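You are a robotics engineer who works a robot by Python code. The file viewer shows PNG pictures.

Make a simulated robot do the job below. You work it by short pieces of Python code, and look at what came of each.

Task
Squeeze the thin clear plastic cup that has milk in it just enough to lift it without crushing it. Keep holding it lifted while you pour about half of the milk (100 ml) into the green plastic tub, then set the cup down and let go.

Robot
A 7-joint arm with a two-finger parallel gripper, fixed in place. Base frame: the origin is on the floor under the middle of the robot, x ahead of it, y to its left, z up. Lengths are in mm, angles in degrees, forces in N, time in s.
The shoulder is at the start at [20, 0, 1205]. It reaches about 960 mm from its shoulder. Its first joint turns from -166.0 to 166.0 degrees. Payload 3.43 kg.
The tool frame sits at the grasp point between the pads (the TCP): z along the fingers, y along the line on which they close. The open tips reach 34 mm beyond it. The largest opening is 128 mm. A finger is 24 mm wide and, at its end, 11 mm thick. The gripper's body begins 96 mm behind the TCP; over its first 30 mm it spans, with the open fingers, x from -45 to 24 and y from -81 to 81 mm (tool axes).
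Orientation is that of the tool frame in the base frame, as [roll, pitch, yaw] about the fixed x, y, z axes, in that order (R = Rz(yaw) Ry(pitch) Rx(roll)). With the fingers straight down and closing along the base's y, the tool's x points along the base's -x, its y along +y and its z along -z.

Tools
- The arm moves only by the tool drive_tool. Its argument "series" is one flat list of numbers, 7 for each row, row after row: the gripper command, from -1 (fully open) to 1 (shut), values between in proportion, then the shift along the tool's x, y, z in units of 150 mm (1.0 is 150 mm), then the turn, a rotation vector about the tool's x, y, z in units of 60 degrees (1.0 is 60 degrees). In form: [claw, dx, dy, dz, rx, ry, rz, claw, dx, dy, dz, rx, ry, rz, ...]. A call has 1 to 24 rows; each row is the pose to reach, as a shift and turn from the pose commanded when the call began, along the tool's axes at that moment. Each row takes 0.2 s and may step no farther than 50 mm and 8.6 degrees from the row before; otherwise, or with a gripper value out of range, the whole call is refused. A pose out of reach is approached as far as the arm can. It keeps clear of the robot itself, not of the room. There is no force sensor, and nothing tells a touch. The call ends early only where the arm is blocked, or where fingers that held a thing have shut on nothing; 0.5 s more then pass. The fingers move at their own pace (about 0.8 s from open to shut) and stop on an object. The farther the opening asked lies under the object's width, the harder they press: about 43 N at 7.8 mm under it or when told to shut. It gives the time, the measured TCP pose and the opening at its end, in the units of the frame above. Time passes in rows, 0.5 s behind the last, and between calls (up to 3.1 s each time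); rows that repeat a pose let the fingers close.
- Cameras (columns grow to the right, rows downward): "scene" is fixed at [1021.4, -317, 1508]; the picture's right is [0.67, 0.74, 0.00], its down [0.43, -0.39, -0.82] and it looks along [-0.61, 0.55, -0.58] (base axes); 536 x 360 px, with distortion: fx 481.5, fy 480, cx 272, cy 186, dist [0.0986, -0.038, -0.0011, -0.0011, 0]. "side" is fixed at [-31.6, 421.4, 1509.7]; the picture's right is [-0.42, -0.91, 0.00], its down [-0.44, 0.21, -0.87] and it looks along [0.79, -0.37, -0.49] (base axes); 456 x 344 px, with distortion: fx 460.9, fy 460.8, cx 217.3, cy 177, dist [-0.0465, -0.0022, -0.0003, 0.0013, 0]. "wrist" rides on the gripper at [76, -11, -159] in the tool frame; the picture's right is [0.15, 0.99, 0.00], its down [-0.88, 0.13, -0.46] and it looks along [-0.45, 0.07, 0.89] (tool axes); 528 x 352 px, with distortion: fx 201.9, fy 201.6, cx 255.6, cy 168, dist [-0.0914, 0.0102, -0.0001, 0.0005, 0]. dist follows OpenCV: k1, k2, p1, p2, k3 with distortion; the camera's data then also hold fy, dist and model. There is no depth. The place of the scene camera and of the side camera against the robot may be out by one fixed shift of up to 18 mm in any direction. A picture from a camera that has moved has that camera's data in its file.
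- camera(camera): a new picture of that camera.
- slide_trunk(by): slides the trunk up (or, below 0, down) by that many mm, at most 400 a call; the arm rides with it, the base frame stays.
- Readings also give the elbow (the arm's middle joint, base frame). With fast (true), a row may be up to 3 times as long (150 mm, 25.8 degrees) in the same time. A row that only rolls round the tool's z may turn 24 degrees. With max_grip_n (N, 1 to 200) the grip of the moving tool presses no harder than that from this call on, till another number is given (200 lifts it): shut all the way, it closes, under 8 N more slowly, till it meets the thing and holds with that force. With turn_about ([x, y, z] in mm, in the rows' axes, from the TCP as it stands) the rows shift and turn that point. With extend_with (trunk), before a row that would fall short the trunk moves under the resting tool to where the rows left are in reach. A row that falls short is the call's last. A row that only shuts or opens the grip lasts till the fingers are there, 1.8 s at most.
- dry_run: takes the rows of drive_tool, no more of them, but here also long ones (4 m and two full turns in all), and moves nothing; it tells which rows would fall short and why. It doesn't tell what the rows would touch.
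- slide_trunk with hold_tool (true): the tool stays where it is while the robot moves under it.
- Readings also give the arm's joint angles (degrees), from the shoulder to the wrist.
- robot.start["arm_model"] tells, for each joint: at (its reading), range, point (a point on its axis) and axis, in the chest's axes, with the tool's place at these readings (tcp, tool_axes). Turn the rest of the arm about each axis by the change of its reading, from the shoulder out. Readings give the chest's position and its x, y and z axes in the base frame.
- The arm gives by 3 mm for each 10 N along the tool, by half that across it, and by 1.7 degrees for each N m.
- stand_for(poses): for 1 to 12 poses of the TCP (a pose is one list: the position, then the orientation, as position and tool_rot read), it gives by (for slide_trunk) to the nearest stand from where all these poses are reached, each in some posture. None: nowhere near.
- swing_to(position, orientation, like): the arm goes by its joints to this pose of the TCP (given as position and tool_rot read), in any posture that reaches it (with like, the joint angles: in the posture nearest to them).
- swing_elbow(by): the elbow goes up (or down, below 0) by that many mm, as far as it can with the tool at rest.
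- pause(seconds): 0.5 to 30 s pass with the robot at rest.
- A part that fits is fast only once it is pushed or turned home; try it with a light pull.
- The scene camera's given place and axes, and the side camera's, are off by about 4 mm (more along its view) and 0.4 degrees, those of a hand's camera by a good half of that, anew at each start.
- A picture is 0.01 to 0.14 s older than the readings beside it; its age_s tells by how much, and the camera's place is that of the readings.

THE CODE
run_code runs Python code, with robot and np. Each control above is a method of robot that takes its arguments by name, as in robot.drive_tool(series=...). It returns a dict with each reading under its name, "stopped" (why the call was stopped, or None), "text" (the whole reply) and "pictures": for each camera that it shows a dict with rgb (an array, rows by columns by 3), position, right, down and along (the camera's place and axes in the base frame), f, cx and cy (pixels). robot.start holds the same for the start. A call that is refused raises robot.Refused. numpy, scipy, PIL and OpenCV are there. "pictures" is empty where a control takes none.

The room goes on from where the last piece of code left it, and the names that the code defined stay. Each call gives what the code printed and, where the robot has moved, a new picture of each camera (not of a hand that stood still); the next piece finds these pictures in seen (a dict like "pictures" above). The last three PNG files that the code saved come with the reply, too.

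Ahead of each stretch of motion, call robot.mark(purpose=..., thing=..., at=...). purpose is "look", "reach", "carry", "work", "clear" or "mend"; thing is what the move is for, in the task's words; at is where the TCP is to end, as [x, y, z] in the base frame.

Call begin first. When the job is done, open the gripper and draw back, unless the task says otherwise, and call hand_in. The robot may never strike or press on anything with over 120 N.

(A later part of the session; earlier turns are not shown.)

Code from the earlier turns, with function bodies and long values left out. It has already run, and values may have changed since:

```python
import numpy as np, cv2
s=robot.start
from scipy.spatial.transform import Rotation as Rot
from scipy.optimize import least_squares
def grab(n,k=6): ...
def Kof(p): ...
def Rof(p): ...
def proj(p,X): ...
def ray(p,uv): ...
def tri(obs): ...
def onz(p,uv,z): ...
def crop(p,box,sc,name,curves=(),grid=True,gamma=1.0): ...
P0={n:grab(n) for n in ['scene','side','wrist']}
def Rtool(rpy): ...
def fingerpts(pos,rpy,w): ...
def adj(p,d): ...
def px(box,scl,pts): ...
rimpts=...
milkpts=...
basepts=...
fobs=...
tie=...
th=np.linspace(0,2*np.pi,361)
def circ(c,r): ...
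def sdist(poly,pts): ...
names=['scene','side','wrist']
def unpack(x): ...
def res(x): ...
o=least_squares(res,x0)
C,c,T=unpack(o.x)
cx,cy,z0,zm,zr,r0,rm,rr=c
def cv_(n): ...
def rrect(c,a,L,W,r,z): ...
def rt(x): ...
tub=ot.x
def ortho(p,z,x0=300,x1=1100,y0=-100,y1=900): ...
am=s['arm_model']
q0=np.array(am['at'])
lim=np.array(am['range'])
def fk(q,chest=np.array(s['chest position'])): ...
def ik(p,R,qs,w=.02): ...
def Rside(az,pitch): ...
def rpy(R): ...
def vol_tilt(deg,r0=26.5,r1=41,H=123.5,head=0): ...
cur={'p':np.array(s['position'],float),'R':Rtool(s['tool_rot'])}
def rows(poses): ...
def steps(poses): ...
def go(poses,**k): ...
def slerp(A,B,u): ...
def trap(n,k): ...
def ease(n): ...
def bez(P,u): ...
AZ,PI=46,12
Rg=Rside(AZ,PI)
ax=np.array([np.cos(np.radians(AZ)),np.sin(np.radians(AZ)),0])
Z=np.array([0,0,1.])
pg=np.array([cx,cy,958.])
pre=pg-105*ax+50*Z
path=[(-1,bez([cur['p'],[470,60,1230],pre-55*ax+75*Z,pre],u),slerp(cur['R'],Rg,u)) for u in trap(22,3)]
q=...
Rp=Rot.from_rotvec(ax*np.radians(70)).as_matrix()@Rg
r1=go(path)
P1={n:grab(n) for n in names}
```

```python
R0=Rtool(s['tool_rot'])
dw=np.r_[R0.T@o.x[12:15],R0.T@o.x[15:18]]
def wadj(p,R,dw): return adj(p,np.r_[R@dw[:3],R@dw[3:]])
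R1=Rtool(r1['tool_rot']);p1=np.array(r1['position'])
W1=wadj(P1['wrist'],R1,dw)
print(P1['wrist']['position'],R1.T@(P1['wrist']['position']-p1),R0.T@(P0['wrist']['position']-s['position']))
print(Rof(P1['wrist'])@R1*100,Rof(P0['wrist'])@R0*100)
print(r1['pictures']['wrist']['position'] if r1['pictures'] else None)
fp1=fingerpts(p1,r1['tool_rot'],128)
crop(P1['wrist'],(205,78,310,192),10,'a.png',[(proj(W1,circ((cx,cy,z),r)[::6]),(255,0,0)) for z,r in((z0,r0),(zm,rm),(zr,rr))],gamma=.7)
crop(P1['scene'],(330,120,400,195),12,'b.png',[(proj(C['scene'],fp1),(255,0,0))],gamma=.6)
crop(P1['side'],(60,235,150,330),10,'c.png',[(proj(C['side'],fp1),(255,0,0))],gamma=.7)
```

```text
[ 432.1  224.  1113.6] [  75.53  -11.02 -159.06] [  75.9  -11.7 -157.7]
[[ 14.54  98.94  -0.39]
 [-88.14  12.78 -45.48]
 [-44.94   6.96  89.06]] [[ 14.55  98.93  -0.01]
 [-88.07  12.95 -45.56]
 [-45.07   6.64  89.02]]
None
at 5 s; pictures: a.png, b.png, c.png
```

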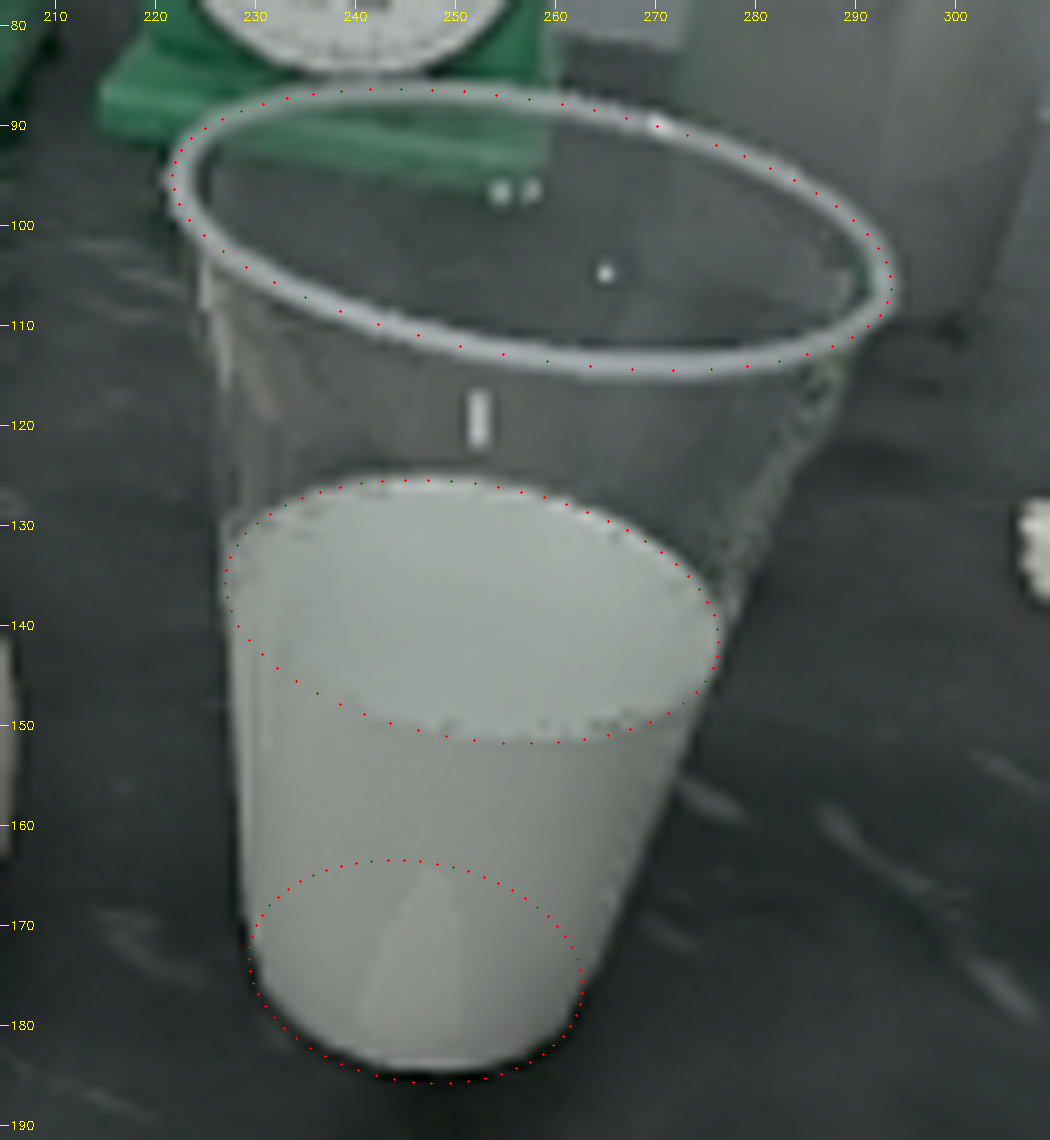

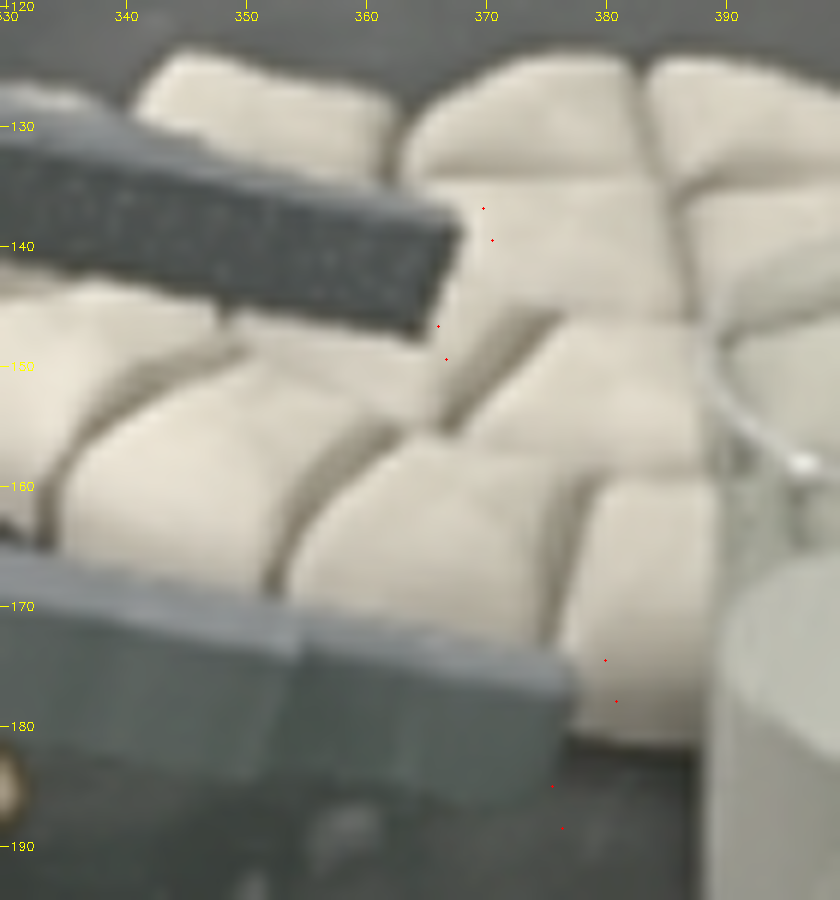

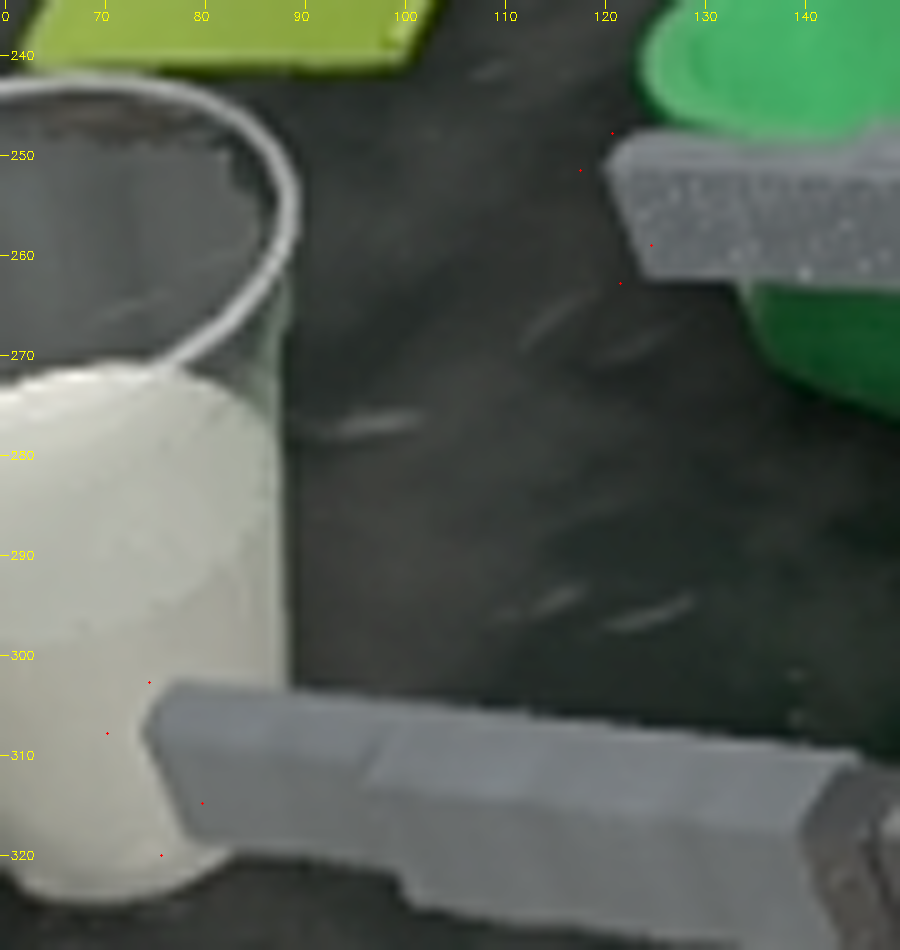

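```python
from scipy.ndimage import map_coordinates
def refine(p,uv,mode,half=2.5,thr=6):
    g=p['f32'].mean(2);t=np.gradient(uv,axis=0);n=np.c_[t[:,1],-t[:,0]];n/=np.linalg.norm(n,axis=1)[:,None]
    ss=np.arange(-half,half+.01,.05);out=[];st=[]
    for q,m in zip(uv,n):
        f=lambda d:map_coordinates(g,[(q[1]+(ss+d)*m[1]),(q[0]+(ss+d)*m[0])],order=3,prefilter=False)
        v=(2*f(0)-f(1.2)-f(-1.2))/2 if mode=='ridge' else np.abs(f(.6)-f(-.6))
        i=v.argmax();out.append(q+ss[i]*m);st.append(v[i] if 0<i<len(ss)-1 else 0)
    return np.array(out),np.array(st)>thr
bD=(205,78)
u,k=refine(P1['wrist'],proj(W1,circ((cx,cy,zr),rr))[::10],'ridge');rim1=u[k]
milk1=px(bD,10,[(260,517),(330,486),(420,474),(500,483),(580,507),(660,553),(710,605),(718,650),(690,698),(620,732),(540,738),(470,735)])
base1=px(bD,10,[(262,985),(290,1025),(340,1055),(400,1072),(460,1073),(520,1058),(565,1025)])
f1obs={'side':[((12,64),(120.3,251.5)),((-12,64),(124,262.3)),((12,75),(123.3,247.5)),((12,-64),(77,302.5)),((12,-75),(73.7,307.5)),((-12,-75),(78.3,318.3))],
       'scene':[((12,-64),(368.2,139)),((-12,-64),(364.5,148)),((12,75),(377.8,177.5)),((12,64),(377,174.3))]}
fl=[(-12,-64),(-12,-75),(12,-64),(12,-75),(-12,64),(-12,75),(12,64),(12,75)]
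def un2(x):
    Cc={'scene':adj(P0['scene'],x[:6]),'side':adj(P0['side'],x[6:12]),'wrist':adj(wadj(P0['wrist'],R0,x[12:18]),x[27:33])}
    return Cc,wadj(P1['wrist'],R1,x[12:18]),x[18:26],x[26],x[33:].reshape(-1,3)
tie2=[dict(t) for t in tie];tie2[1]['w1']=(348.5,162.5);tie2[2]['w1']=(388,159.3);tie2[3]['w1']=(325.3,140.5);tie2[5]['w1']=(316,133)
def res2(x):
    Cc,W,c,L,T=un2(x);r=[];cx,cy,z0,zm,zr,r0,rm,rr=c
    r+=[(L-33)/2]+list(x[27:30]/1)+list(x[30:33]/.2)
    for i,n in enumerate(names):
        r+=list(x[6*i:6*i+3]/(2.5 if n=='wrist' else 10));r+=list(x[6*i+3:6*i+6]/(.25 if n=='wrist' else .35))
        r+=list(sdist(proj(Cc[n],circ((cx,cy,zr),rr)),rimpts[n])/.4)
        r+=list(sdist(proj(Cc[n],circ((cx,cy,zm),rm)),milkpts[n])/.5)
        r+=list(sdist(proj(Cc[n],circ((cx,cy,z0),r0)),basepts[n])/.5)
        for j,uv in fobs[n]: r+=list((proj(Cc[n],R0@np.r_[fl[j],L]+s['position'])[0]-uv)/1.)
        for xy,uv in f1obs.get(n,[]): r+=list((proj(Cc[n],R1@np.r_[xy,L]+p1)[0]-uv)/1.)
    for j,uv in fobs['wrist']: r+=list((proj(W,R1@np.r_[fl[j],L]+p1)[0]-uv)/1.)
    r+=list(sdist(proj(W,circ((cx,cy,zr),rr)),rim1)/.4)+list(sdist(proj(W,circ((cx,cy,zm),rm)),milk1)/.5)+list(sdist(proj(W,circ((cx,cy,z0),r0)),base1)/.5)
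    Cc['w1']=W
    for t,X in zip(tie2,T):
        for n,uv in t.items(): r+=list((proj(Cc[n],X)[0]-uv)/1.)
    return np.array(r)
o2=least_squares(res2,np.r_[o.x[:12],dw,c,33,np.zeros(6),T.ravel()])
C,W1,c,L,T=un2(o2.x);dw=o2.x[12:18];print(o2.cost,len(o2.fun));print(o2.x[:18].reshape(3,6));print(c,L,o2.x[27:33]);print(T)
print(np.sqrt(np.diag(np.linalg.inv(o2.jac.T@o2.jac)))[18:27])
cx,cy,z0,zm,zr,r0,rm,rr=c
print('vol',np.pi*(zm-z0)/3*(r0**2+r0*rm+rm**2)/1000,'cup in tool',R1.T@(np.array([cx,cy,958])-p1))
# wall radius from the silhouette
for uv in px(bD,10,[(198,262),(206,330),(214,400),(219,470),(222,560),(229,700),(237,820),(246,920),(856,350),(830,415),(795,478),(765,555),(735,630),(690,745),(645,865),(603,965)]):
    d=ray(W1,uv);w=np.array([cx,cy])-W1['position'][:2];t=w@d[:2]/(d[:2]@d[:2]);X=W1['position']+t*d
    print(round(X[2],1),round(np.hypot(X[0]-cx,X[1]-cy),1),round(r0+(rm-r0)*(X[2]-z0)/(zm-z0),1))
ot=least_squares(rt,tub);tub=ot.x;print(tub)
```

```text
30.13401457673283 257
[[ -0.3  -16.45   1.92  -0.32  -0.16   0.03]
 [  0.3  -14.6    1.64  -0.09   0.04   0.28]
 [ -1.17   0.01   0.27  -0.36  -0.01   0.17]]
[ 611.83  394.75  899.81  968.   1024.04   26.72   34.69   44.3 ] 32.63170811998627 [ 0.43  0.44  0.04  0.21 -0.    0.02]
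[[458.41 319.27 900.24]
 [804.85 305.3  900.98]
 [900.88 253.81 903.03]
 [836.41 381.37 901.84]
 [710.56  -1.89 896.81]
 [830.7  405.24 909.13]]
[0.87 0.78 1.08 0.65 0.55 0.61 0.18 0.15 0.91]
vol 203.05855010052503 cup in tool [-25.23  -0.42 115.54]
1013.1 41.2 40.0
1004.0 39.6 38.9
994.3 38.1 37.8
984.1 36.8 36.6
970.3 35.6 35.0
947.0 33.2 32.2
925.0 30.7 29.7
905.1 28.1 27.3
1016.0 42.7 40.3
1006.7 41.6 39.2
996.8 39.3 38.1
984.8 38.0 36.6
972.4 36.5 35.2
952.0 34.3 32.8
928.8 32.0 30.1
907.4 29.2 27.6
[691.36 133.1  -50.12 251.48 180.24  25.74 973.9 ]
at 5 s; pictures: none, as the robot has not moved
```

```python
G=lambda w:1-2*w/128
pg=np.array([cx,cy,956.])-2*ax
robot.mark(purpose="reach",thing="thin clear plastic cup with milk",at=[float(v) for v in pg.round(1)])
path=[(G(128-36*u**2),bez([cur['p'],pg-50*ax+14*Z,pg],u),Rg) for u in ease(9)]
print(steps(path))
r2=go(path,max_grip_n=3)
def look(r):
    P={n:grab(n) for n in names};R=Rtool(r['tool_rot'])
    V={'scene':adj(P['scene'],o2.x[:6]),'side':adj(P['side'],o2.x[6:12]),'wrist':wadj(P['wrist'],R,dw)}
    return V
V2=look(r2)
crop(V2['wrist'],(160,30,370,250),5,'a.png',[(proj(V2['wrist'],circ((cx,cy,z),r)[::6]),(255,0,0)) for z,r in((z0,r0),(zm,rm),(zr,rr))],gamma=.7)
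print(Rtool(r2['tool_rot']).T@(np.array([cx,cy,956])-r2['position']))
```

```text
(array([ 4.1, 11.7, 17.4, 20.4, 20.7, 18.6, 14.5,  9.2,  3.1]), array([0., 0., 0., 0., 0., 0., 0., 0., 0.]))
t: 7.5
position: [610.5, 393.6, 956.4]
tool_rot: [179.3, -78.2, 46.4]
grip_width: 98.0
joint angles: [-3.7, 69.5, 29.3, 99.9, 153.8, 53.4, -19.2]
elbow: [364.3, 38.7, 1299.7]
joints allow a turn about the tool's z of: [260.0, -190.0]
trunk travel left (down, up): [-269.0, 56.0]
chest position: [0.7, 0.4, 1204.6]
chest axes: [[1.0, 0.0, 0.0], [0.0, 1.0, -0.0001], [0.0, 0.0001, 1.0]] None
err [0.06 0.29 0.4 ] [ 0.04 -0.24 -0.28]
[-0.03  0.15  1.8 ]
at 8 s; pictures: scene, wrist, side, a.png
```

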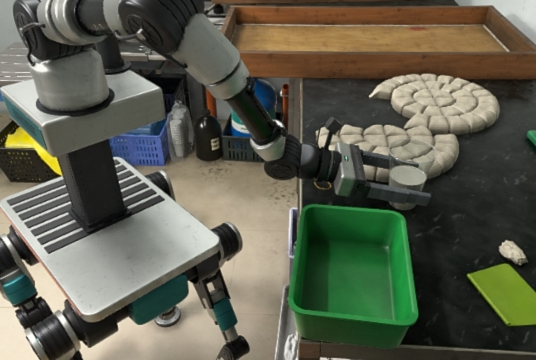

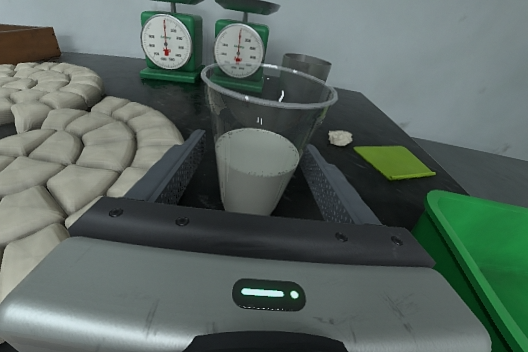

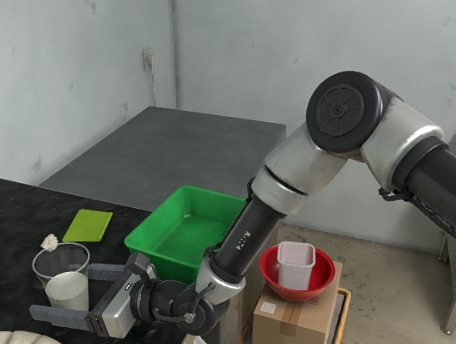

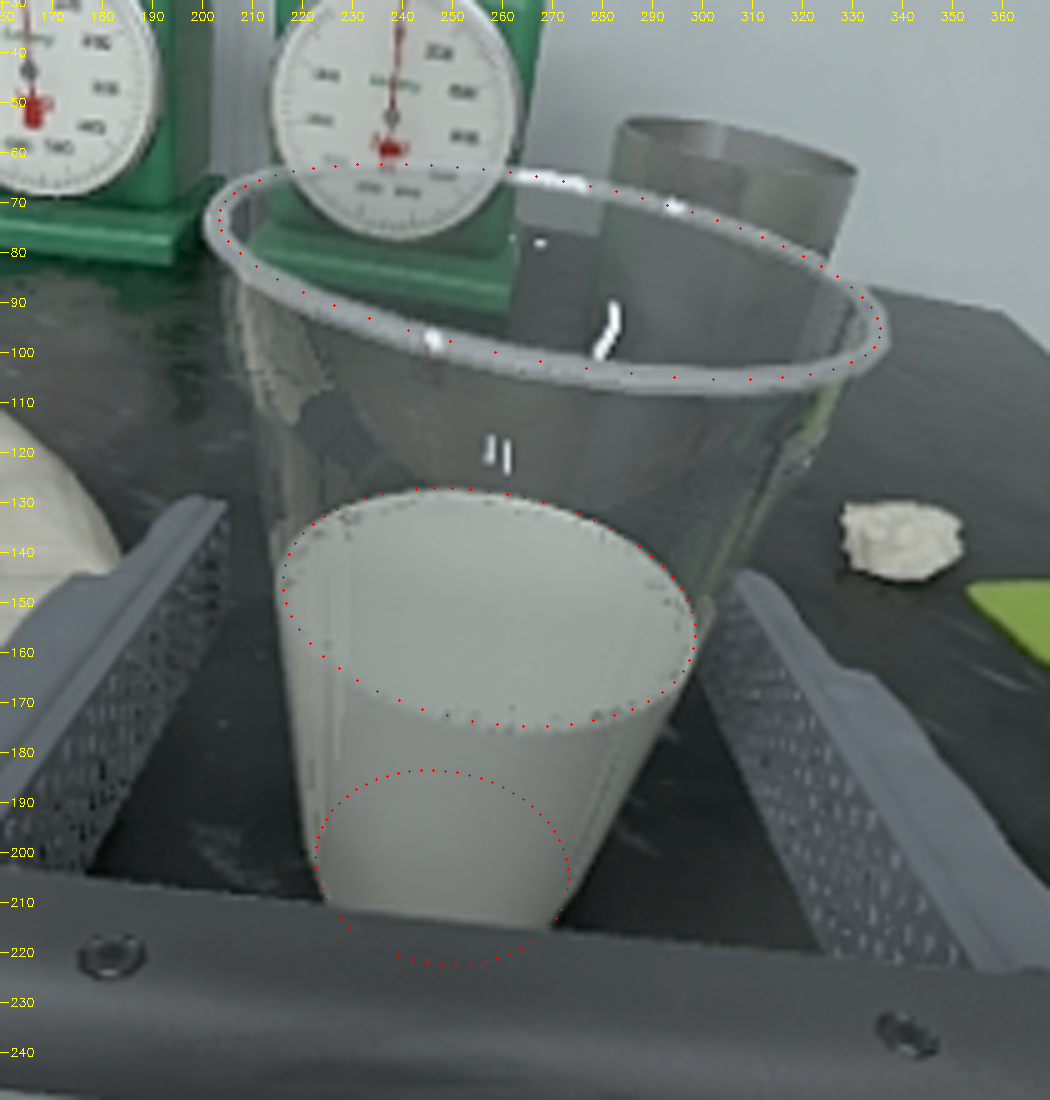

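```python
r3=go([(1,pg,Rg)],max_grip_n=3)
V3=look(r3)
crop(V3['wrist'],(160,30,370,250),5,'a.png',[(proj(V3['wrist'],circ((cx,cy,z),r)[::6]),(255,0,0)) for z,r in((z0,r0),(zm,rm),(zr,rr))],gamma=.7)
crop(V3['side'],(10,225,150,344),7,'b.png',[(proj(V3['side'],circ((cx,cy,z),r)[::6]),(255,0,0)) for z,r in((z0,r0),(zm,rm),(zr,rr))],gamma=.7)
```

```text
t: 9.7
position: [611.2, 392.3, 955.0]
tool_rot: [179.4, -78.2, 46.4]
grip_width: 68.8
joint angles: [-3.6, 69.5, 29.3, 99.8, 153.6, 53.3, -19.1]
elbow: [364.3, 38.7, 1299.7]
joints allow a turn about the tool's z of: [260.0, -190.0]
trunk travel left (down, up): [-269.0, 56.0]
chest position: [0.7, 0.3, 1204.6]
chest axes: [[1.0, 0.0, 0.0], [0.0, 1.0, 0.0], [0.0, 0.0, 1.0]] None
err [ 0.76 -1.01 -1.  ] [ 0.06 -0.23 -0.19]
at 10 s; pictures: scene, wrist, side, a.png, b.png
```

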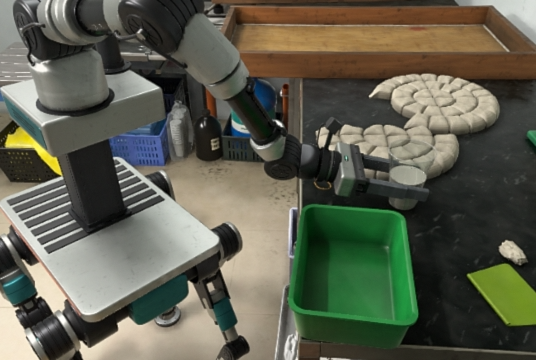

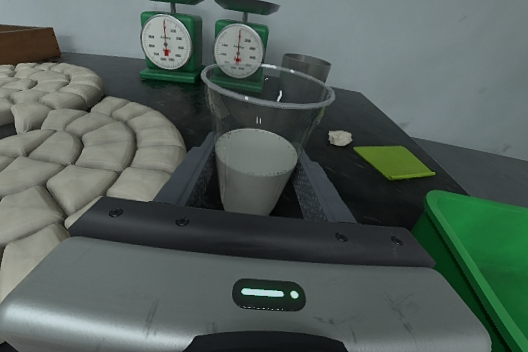

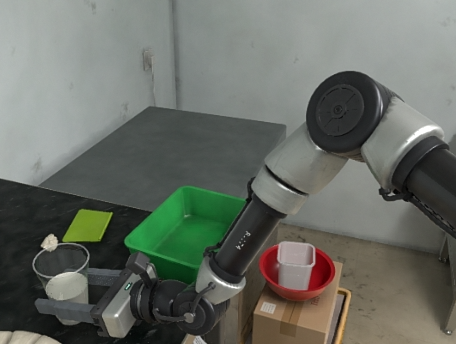

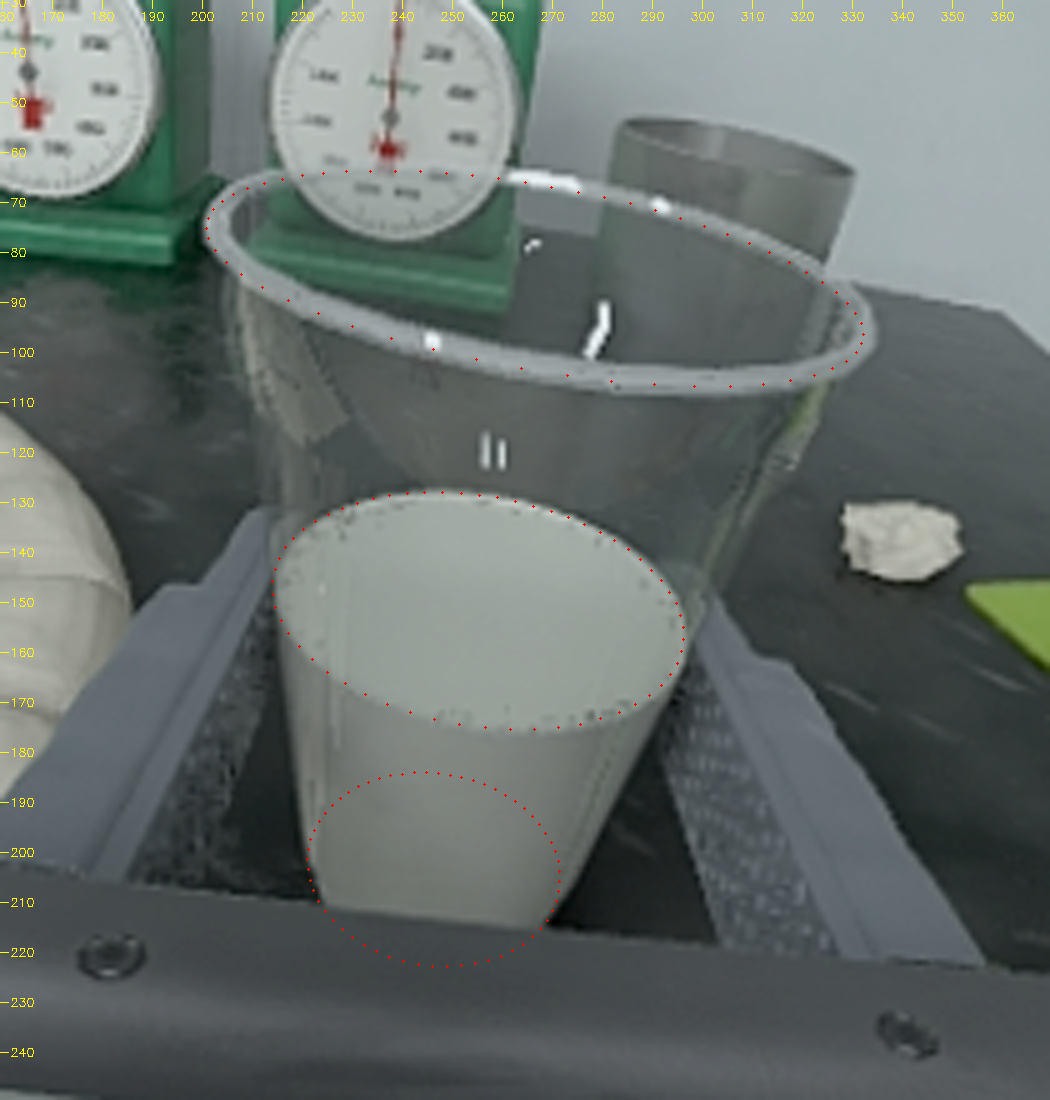

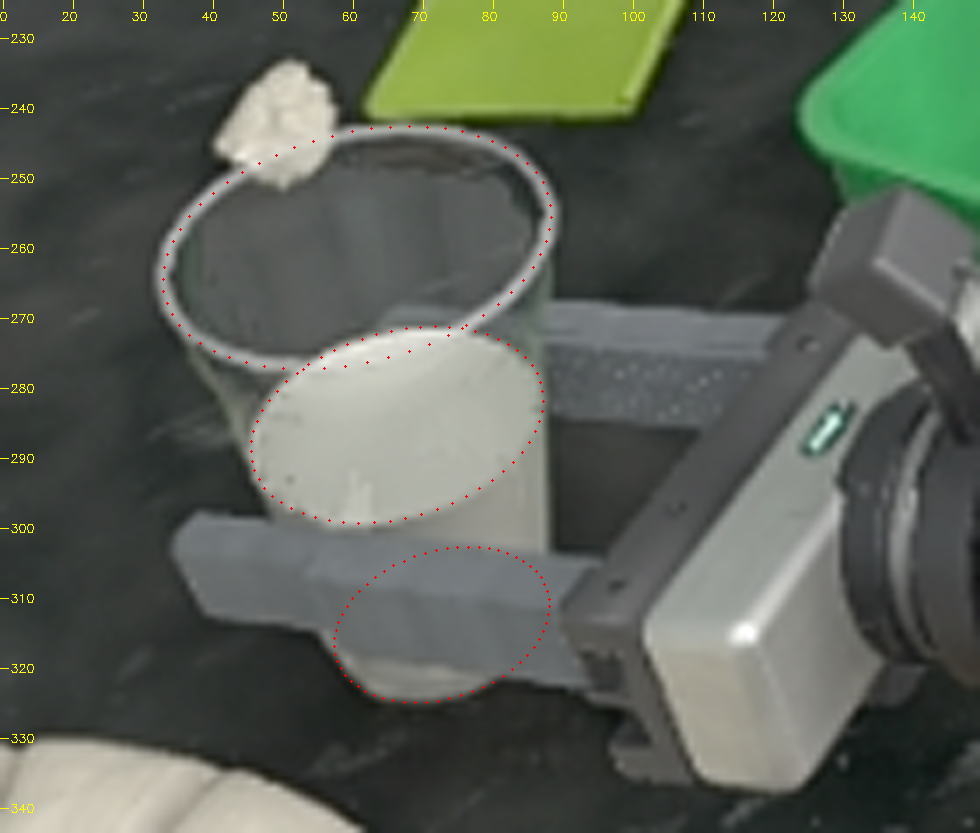

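```python
robot.mark(purpose="carry",thing="thin clear plastic cup with milk",at=[float(v) for v in (pg+25*Z).round(1)])
r4=go([(1,pg+25*u*Z,Rg) for u in ease(5)])
V4=look(r4)
crop(V4['wrist'],(160,30,370,250),5,'a.png',[(proj(V4['wrist'],circ((cx,cy,z+25),r)[::6]),(255,0,0)) for z,r in((z0,r0),(zm,rm),(zr,rr))],gamma=.7)
crop(V4['side'],(10,215,150,344),7,'b.png',[(proj(V4['side'],circ((cx,cy,z+25),r)[::6]),(255,0,0)) for z,r in((z0,r0),(zm,rm),(zr,rr))],gamma=.7)
crop(V4['scene'],(350,115,460,220),9,'c.png',[(proj(V4['scene'],circ((cx,cy,z+25),r)[::6]),(255,0,0)) for z,r in((z0,r0),(zm,rm),(zr,rr))],gamma=.7)
```

```text
t: 11.0
position: [611.0, 392.3, 980.7]
tool_rot: [179.2, -78.2, 46.5]
grip_width: 68.9
joint angles: [-3.2, 65.9, 30.0, 101.9, 154.9, 52.1, -18.8]
elbow: [358.5, 35.2, 1324.3]
joints allow a turn about the tool's z of: [250.0, -200.0]
trunk travel left (down, up): [-269.0, 56.0]
chest position: [0.8, 0.4, 1204.6]
chest axes: [[1.0, 0.0, -0.0001], [0.0, 1.0, -0.0001], [0.0001, 0.0001, 1.0]] None
err [ 0.56 -1.01 -0.3 ] [ 0.03 -0.26 -0.28]
at 11 s; pictures: scene, wrist, side, a.png, b.png, c.png
```

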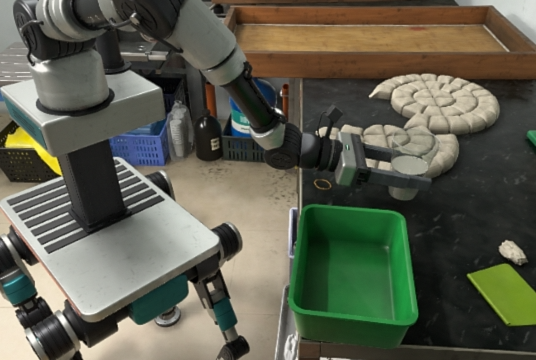

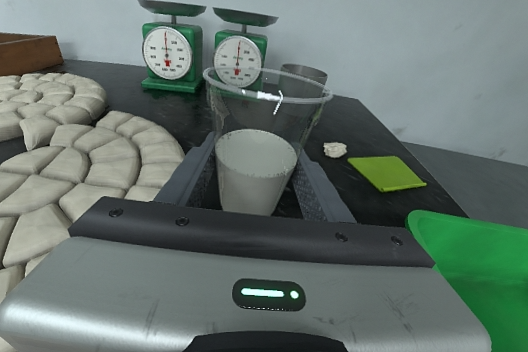

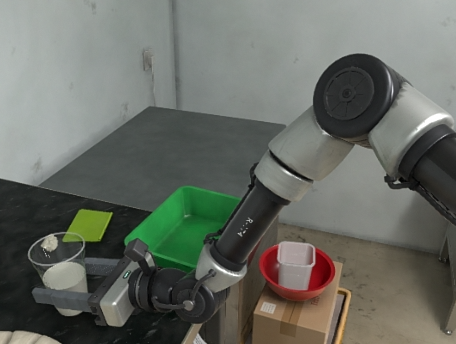

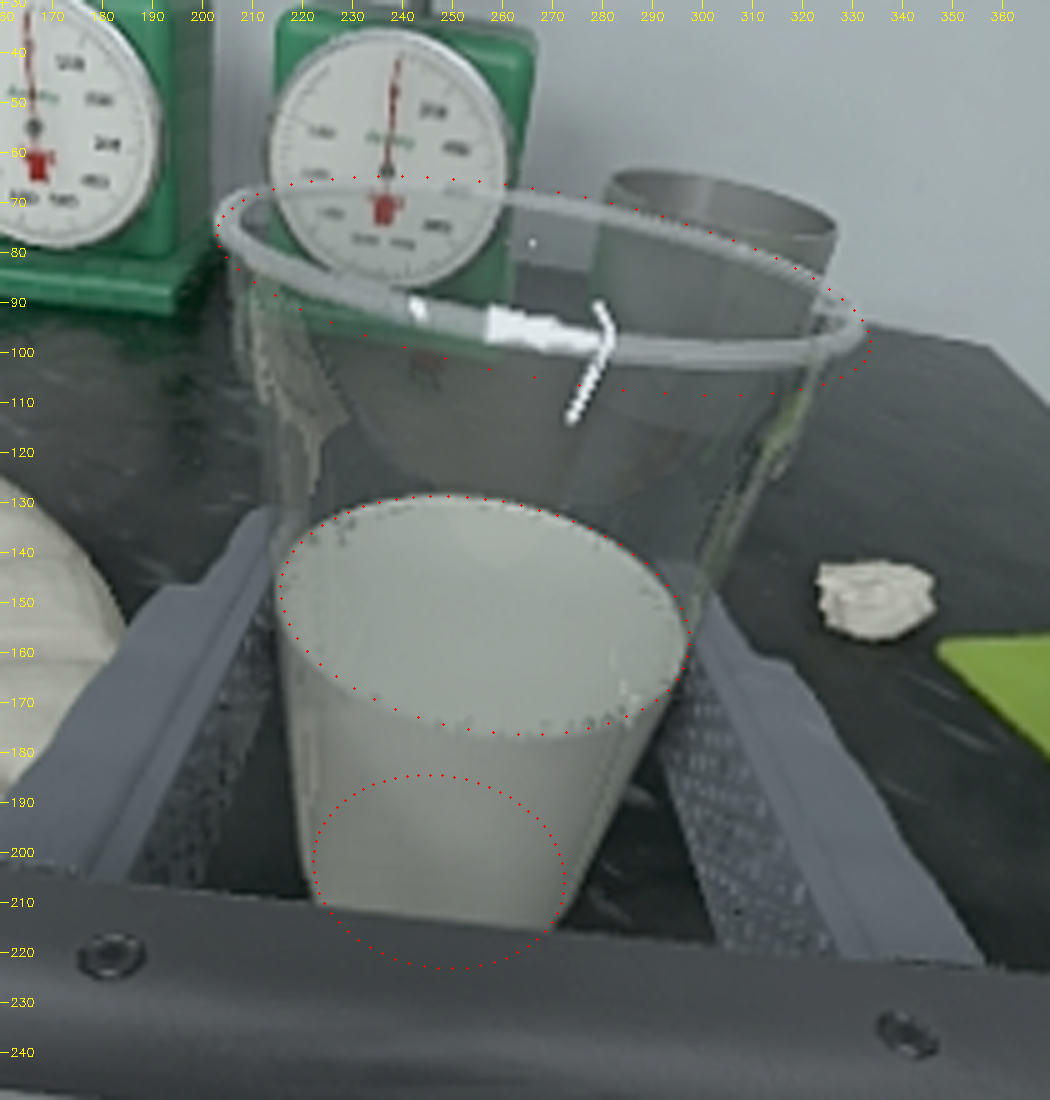

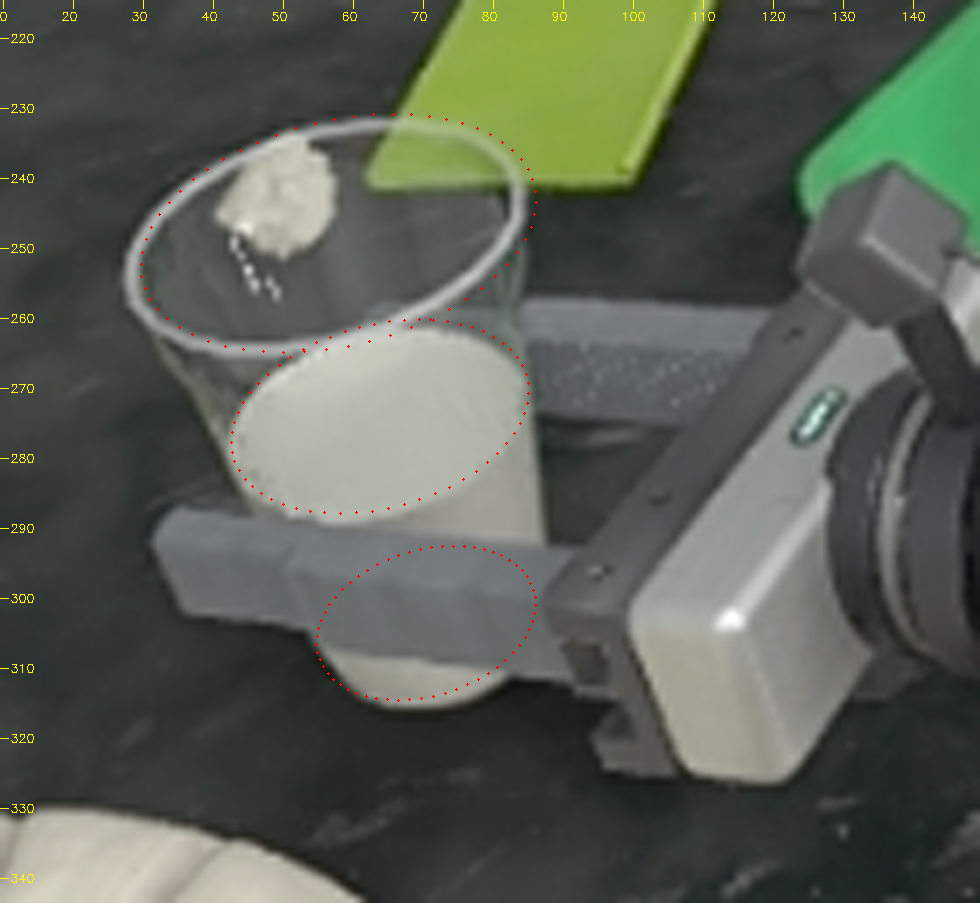

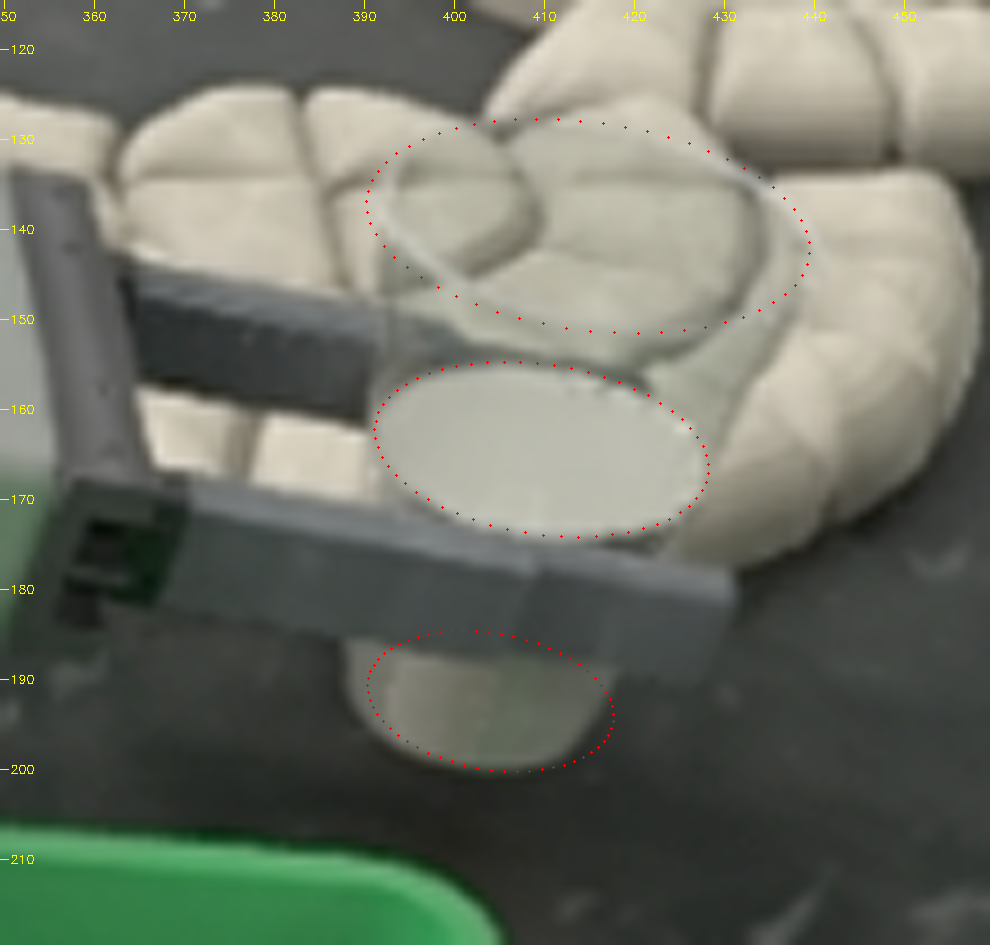

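```python
H=zr-z0
def ring(top,A,h,r): # h measured down from the rim
    return top-A[:,2]*h+r*(np.outer(np.cos(th),A[:,0])+np.outer(np.sin(th),A[:,1]))
def fitrim(V,top,A,views=('wrist','side'),halves=(6,3,2)):
    for half in halves:
        pts={}
        for n in views:
            q=dict(V[n]);
            if n=='wrist': q['f32']=cv2.GaussianBlur(np.minimum(q['f32'],170),(0,0),1.2)
            u,k=refine(q,proj(V[n],ring(top,A,0,rr))[::5],'ridge',half if n=='wrist' else min(half,3),3);pts[n]=u[k]
        def f(x):
            B=A@Rot.from_rotvec(np.radians([x[3],x[4],0])).as_matrix();r=[x[5:8]/1.]
            for n in views: r.append(sdist(proj(V[n],ring(top+x[:3]+(x[5:8] if n=='wrist' else 0),B,0,rr)),pts[n])/.5)
            return np.concatenate(r)
        oo=least_squares(f,np.zeros(8),loss='cauchy');x=oo.x
        top=top+x[:3];A=A@Rot.from_rotvec(np.radians([x[3],x[4],0])).as_matrix()
    return top,A,x[5:8]
yv=Rg[:,1];A0=np.c_[yv,ax,Z]
top4,A4,d4=fitrim(V4,np.array([cx,cy,zr+25])+3*ax,A0@Rot.from_rotvec([np.radians(-3),0,0]).as_matrix())
print(A0.T@(top4-cur['p']),np.degrees(A0.T@A4[:,2]),d4)
crop(V4['wrist'],(160,30,370,250),5,'a.png',[(proj(V4['wrist'],ring(top4+d4,A4,h,r)[::6]),(255,0,0)) for h,r in((0,rr),(H,r0))],gamma=.7)
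def Rt(d): return Rot.from_rotvec(ax*np.radians(d)).as_matrix()
lip=68*Z+44*yv+5*ax
tl=np.array([np.cos(np.radians(tub[2])),np.sin(np.radians(tub[2])),0]);tw=np.array([-tl[1],tl[0],0])
Lp=np.r_[tub[:2],0]-8*tw-5*tl
def pour(d):
    z=np.interp(d,[45,56,68,75],[1060,1047,1036,1034])
    return (1,Lp+z*Z-Rt(d)@lip,Rt(d)@Rg)
pe=pour(48)[1];print(pe)
us=trap(24,7)
def sm(u): u=np.clip(u,0,1);return u*u*(3-2*u)
path=[(1,bez([cur['p'],cur['p']+85*Z,pe-120*yv+22*Z,pe],u),Rt(48*sm((i+1-10)/14))@Rg) for i,u in enumerate(us)]
print(steps(path))
rimc=rrect(tub[:2],*tub[2:])
def boxd(Pt,lo,hi): return np.linalg.norm(np.maximum(0,np.maximum(np.array(lo)-Pt,Pt-np.array(hi))),axis=1).min()
def clear(p,R):
    Pt=(rimc-p)@R;Q=R@Rg.T
    cup=np.vstack([ring(p+Q@(top4-pg-25*Z),Q@A4,h,44-16*h/H)[::8] for h in np.linspace(0,H+1,12)])
    return [round(v) for v in (boxd(Pt,[-14,-56,-96],[14,56,34]),boxd(Pt,[-45,-81,-165],[30,81,-96]),np.linalg.norm(cup[:,None]-rimc[None],axis=2).min(),cup[:,2].min())]
q=np.array(r4['joint angles'])
for g,p,R in path+[pour(d) for d in (52,56,60,64,68,72)]:
    q,e=ik(p,R,q);print(p.round(),clear(p,R),q.round())
print(robot.dry_run(series=rows(path[1::2]+[pour(56),pour(72)]))['text'])
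```

```text
[ 3.06  9.04 62.57] [ 0.66  3.44 57.19] [ 0.02 -0.08  0.74]
[ 621.01  183.76 1043.65]
(array([ 1.9,  3.8,  5.5,  7. ,  8.5,  9.9, 11.5, 12.6, 13.1, 13.6, 14.2, 14.7, 15.1, 15.5, 15.9, 16.2, 16.7, 16.1, 14.3, 12.4, 10.3,  8. ,  5.5,  2.8]), array([0. , 0. , 0. , 0. , 0. , 0. , 0. , 0. , 0. , 0. , 0.7, 2. , 3. , 3.8, 4.5, 4.9, 5.1, 5.1, 4.9, 4.5, 3.8, 3. , 2. , 0.7]))
[610. 393. 983.] [62, 27, 96, 919] [ -3.  65.  30. 102. 155.  52. -19.]
[610. 393. 987.] [63, 27, 96, 923] [ -3.  65.  30. 103. 155.  52. -19.]
[610. 393. 992.] [64, 28, 96, 928] [ -3.  64.  30. 103. 155.  51. -19.]
[609. 391. 999.] [67, 30, 96, 935] [ -2.  63.  31. 104. 156.  51. -18.]
[ 608.  389. 1007.] [69, 33, 95, 943] [ -2.  62.  31. 105. 156.  51. -18.]
[ 606.  384. 1016.] [72, 35, 93, 951] [ -1.  60.  31. 106. 156.  51. -18.]
[ 602.  378. 1024.] [74, 38, 90, 960] [ -0.  59.  31. 108. 156.  51. -18.]
[ 598.  369. 1033.] [75, 42, 85, 968] [  1.  57.  32. 110. 155.  51. -17.]
[ 594.  358. 1039.] [75, 45, 80, 975] [  2.  55.  32. 112. 155.  51. -17.]
[ 590.  347. 1045.] [73, 48, 74, 981] [  4.  54.  32. 114. 154.  52. -16.]
[ 587.  334. 1049.] [71, 50, 68, 985] [  6.  53.  32. 116. 152.  52. -15.]
[ 583.  320. 1052.] [66, 51, 62, 988] [  8.  52.  33. 117. 150.  52. -12.]
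[ 581.  305. 1055.] [61, 50, 56, 989] [ 11.  52.  34. 119. 147.  51.  -8.]
[ 580.  290. 1056.] [55, 46, 50, 989] [ 15.  52.  35. 119. 143.  51.  -4.]
[ 580.  274. 1056.] [49, 39, 43, 988] [ 18.  53.  36. 120. 138.  50.   2.]
[ 582.  258. 1055.] [44, 34, 35, 986] [ 22.  53.  37. 119. 134.  49.   8.]
[ 586.  241. 1054.] [41, 31, 26, 985] [ 25.  55.  38. 118. 128.  47.  16.]
[ 591.  226. 1052.] [41, 30, 18, 983] [ 28.  56.  39. 117. 123.  46.  23.]
[ 597.  214. 1050.] [43, 29, 11, 982] [ 31.  58.  39. 115. 118.  45.  31.]
[ 604.  204. 1048.] [40, 29, 7, 981] [ 32.  59.  39. 113. 113.  45.  38.]
[ 610.  195. 1047.] [35, 28, 8, 980] [ 33.  60.  39. 111. 110.  45.  44.]
[ 615.  190. 1045.] [32, 27, 10, 980] [ 34.  61.  39. 110. 107.  45.  49.]
[ 619.  186. 1044.] [30, 26, 12, 980] [ 34.  62.  39. 109. 105.  45.  52.]
[ 621.  184. 1044.] [29, 25, 13, 980] [ 34.  62.  39. 108. 104.  45.  54.]
[ 621.  184. 1045.] [27, 24, 12, 983] [ 34.  63.  40. 108. 103.  45.  58.]
[ 620.  184. 1045.] [26, 23, 13, 986] [ 35.  63.  40. 107. 102.  46.  62.]
[ 620.  184. 1047.] [25, 23, 17, 991] [ 35.  64.  40. 107. 101.  46.  67.]
[ 621.  184. 1049.] [25, 22, 22, 995] [ 35.  64.  41. 107. 100.  46.  71.]
[ 621.  183. 1051.] [26, 21, 27, 1000] [ 36.  65.  41. 106.  99.  47.  76.]
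[ 622.  183. 1056.] [29, 22, 35, 1008] [ 36.  65.  41. 106.  98.  47.  80.]
every row is in reach
at 11 s; pictures: scene, wrist, side, a.png
```

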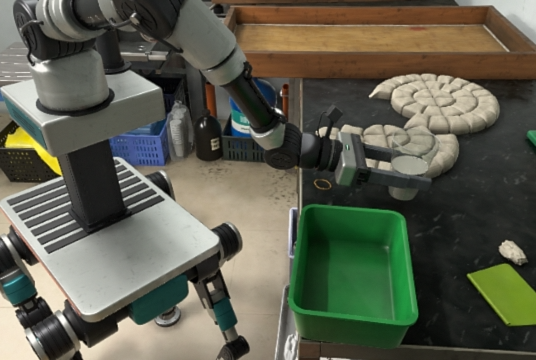

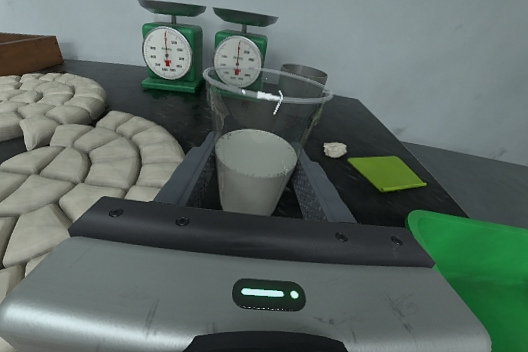

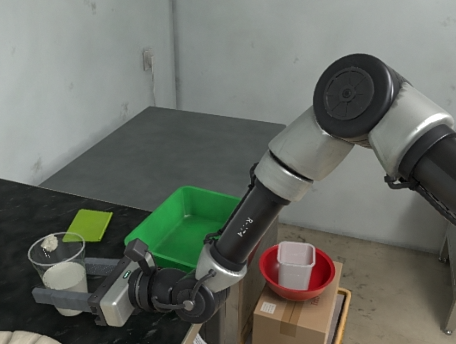

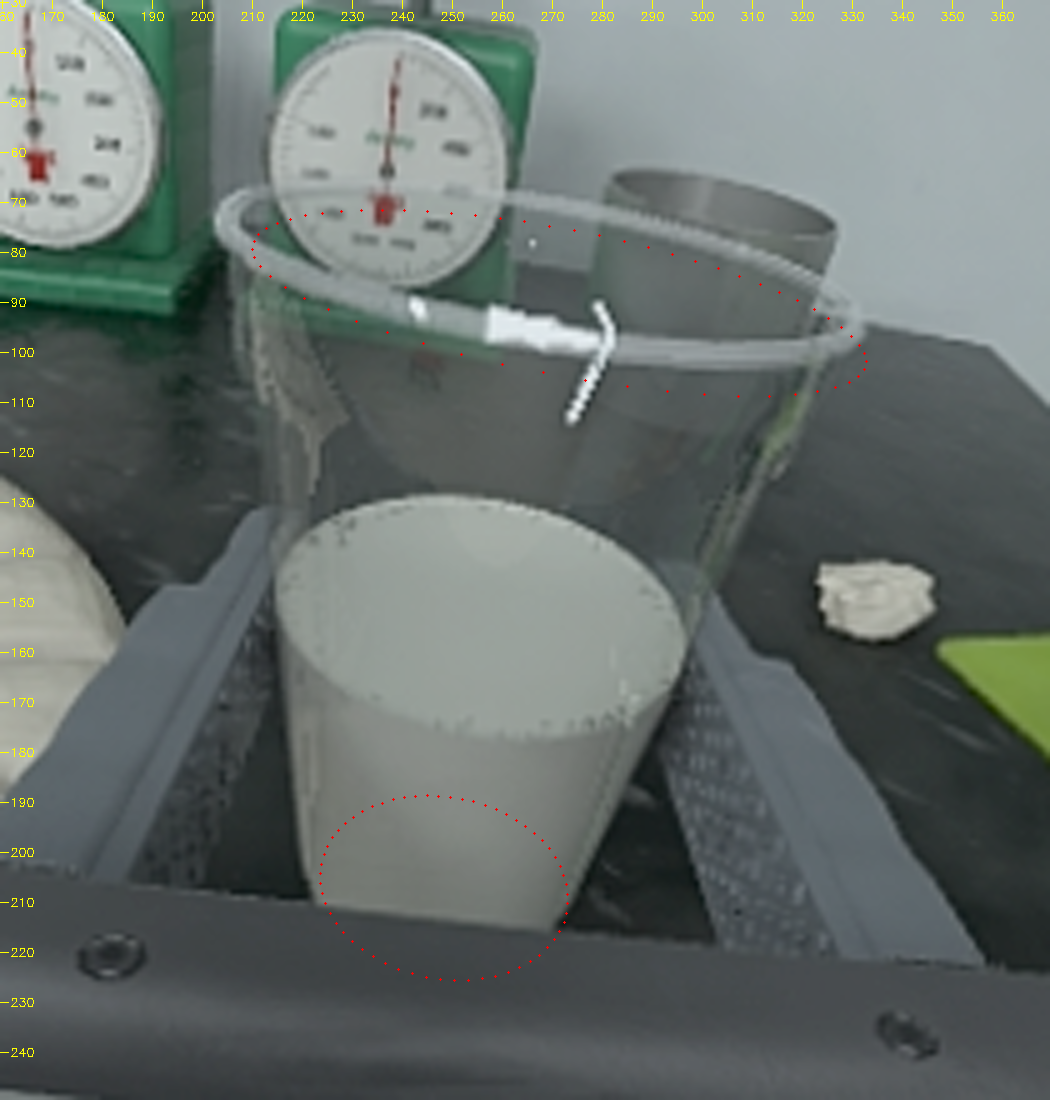

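```python
def fitpts(V,top,A,pts):
    def f(x):
        B=A@Rot.from_rotvec(np.radians([x[3],x[4],0])).as_matrix();r=[x[5:8]/1.]
        for n in pts: r.append(sdist(proj(V[n],ring(top+x[:3]+(x[5:8] if n=='wrist' else 0),B,0,rr)),pts[n])/.5)
        return np.concatenate(r)
    oo=least_squares(f,np.zeros(8));x=oo.x;print('rms',np.sqrt((oo.fun**2).mean())*.5)
    return top+x[:3],A@Rot.from_rotvec(np.radians([x[3],x[4],0])).as_matrix(),x[5:8]
top4,A4,d4=fitpts(V4,np.array([cx,cy,zr+25])+3*ax,A0,{'wrist':px((160,30),5,[(222,225),(245,197),(260,260),(330,288),(420,312),(530,332),(640,347),(740,355),(820,347),(857,323),(820,283),(740,245),(650,218),(560,203)]),
  'side':px((10,215),7,[(131,280),(150,322),(210,347),(280,350),(440,308),(495,255),(520,195),(490,143),(400,124),(320,133),(220,173),(160,220)])})
print(A0.T@(top4-cur['p']),np.degrees(A0.T@A4[:,2]),d4)
Lp=np.r_[tub[:2],0]-6*tw+0*tl
def pour(d):
    z=np.interp(d,[45,56,68,75],[1067,1052,1037,1034])
    return (1,Lp+z*Z-Rt(d)@lip,Rt(d)@Rg)
pe=pour(48)[1]
path=[(1,bez([cur['p'],cur['p']+90*Z,pe-120*yv+25*Z,pe],u),Rt(48*sm((i+1-10)/14))@Rg) for i,u in enumerate(us)]
cl=np.array([clear(p,R) for g,p,R in path+[pour(d) for d in (52,56,60,64,68)]]);print(cl.min(0))
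assert cl[:,:3].min()>15
robot.mark(purpose="carry",thing="cup of milk, to over the green plastic tub",at=[float(v) for v in pe.round(1)])
r5=go(path)
V5=look(r5)
def pred(d):
    g,p,R=pour(d);return p+Rt(d)@(top4-pg-25*Z),Rt(d)@A4
def show(V,top,A,d=np.zeros(3),extra=()):
    for n,b,scl,f in(('wrist',(160,30,370,250),5,'a.png'),('side',(110,150,260,280),7,'b.png'),('scene',(290,160,420,300),7,'c.png')):
        dd=d if n=='wrist' else 0
        crop(V[n],b,scl,f,[(proj(V[n],ring(top+dd,A,h,r)[::6]),(255,0,0)) for h,r in((0,rr),(H,r0))]+[(proj(V[n],e+dd),(0,0,255)) for e in extra],gamma=.75)
show(V5,*pred(48))
```

```text
rms 0.3993298316556533
[-0.82  5.05 66.35] [-0.4   3.47 57.19] [1.04 1.02 1.88]
[ 27  20  19 923]
t: 16.2
position: [625.4, 181.6, 1051.4]
tool_rot: [-100.9, -40.9, -27.8]
grip_width: 69.1
joint angles: [36.1, 63.0, 42.2, 107.2, 102.2, 42.1, 54.7]
elbow: [302.1, -177.7, 1345.0]
joints allow a turn about the tool's z of: [120.0, -240.0]
trunk travel left (down, up): [-269.0, 56.0]
chest position: [0.8, 0.3, 1204.9]
chest axes: [[1.0, 0.0, -0.0002], [0.0, 1.0, 0.0], [0.0002, 0.0, 1.0]] None
err [-0.35  0.39  1.29] [-0.21  0.09  0.04]
at 16 s; pictures: scene, wrist, side, a.png, b.png, c.png
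```

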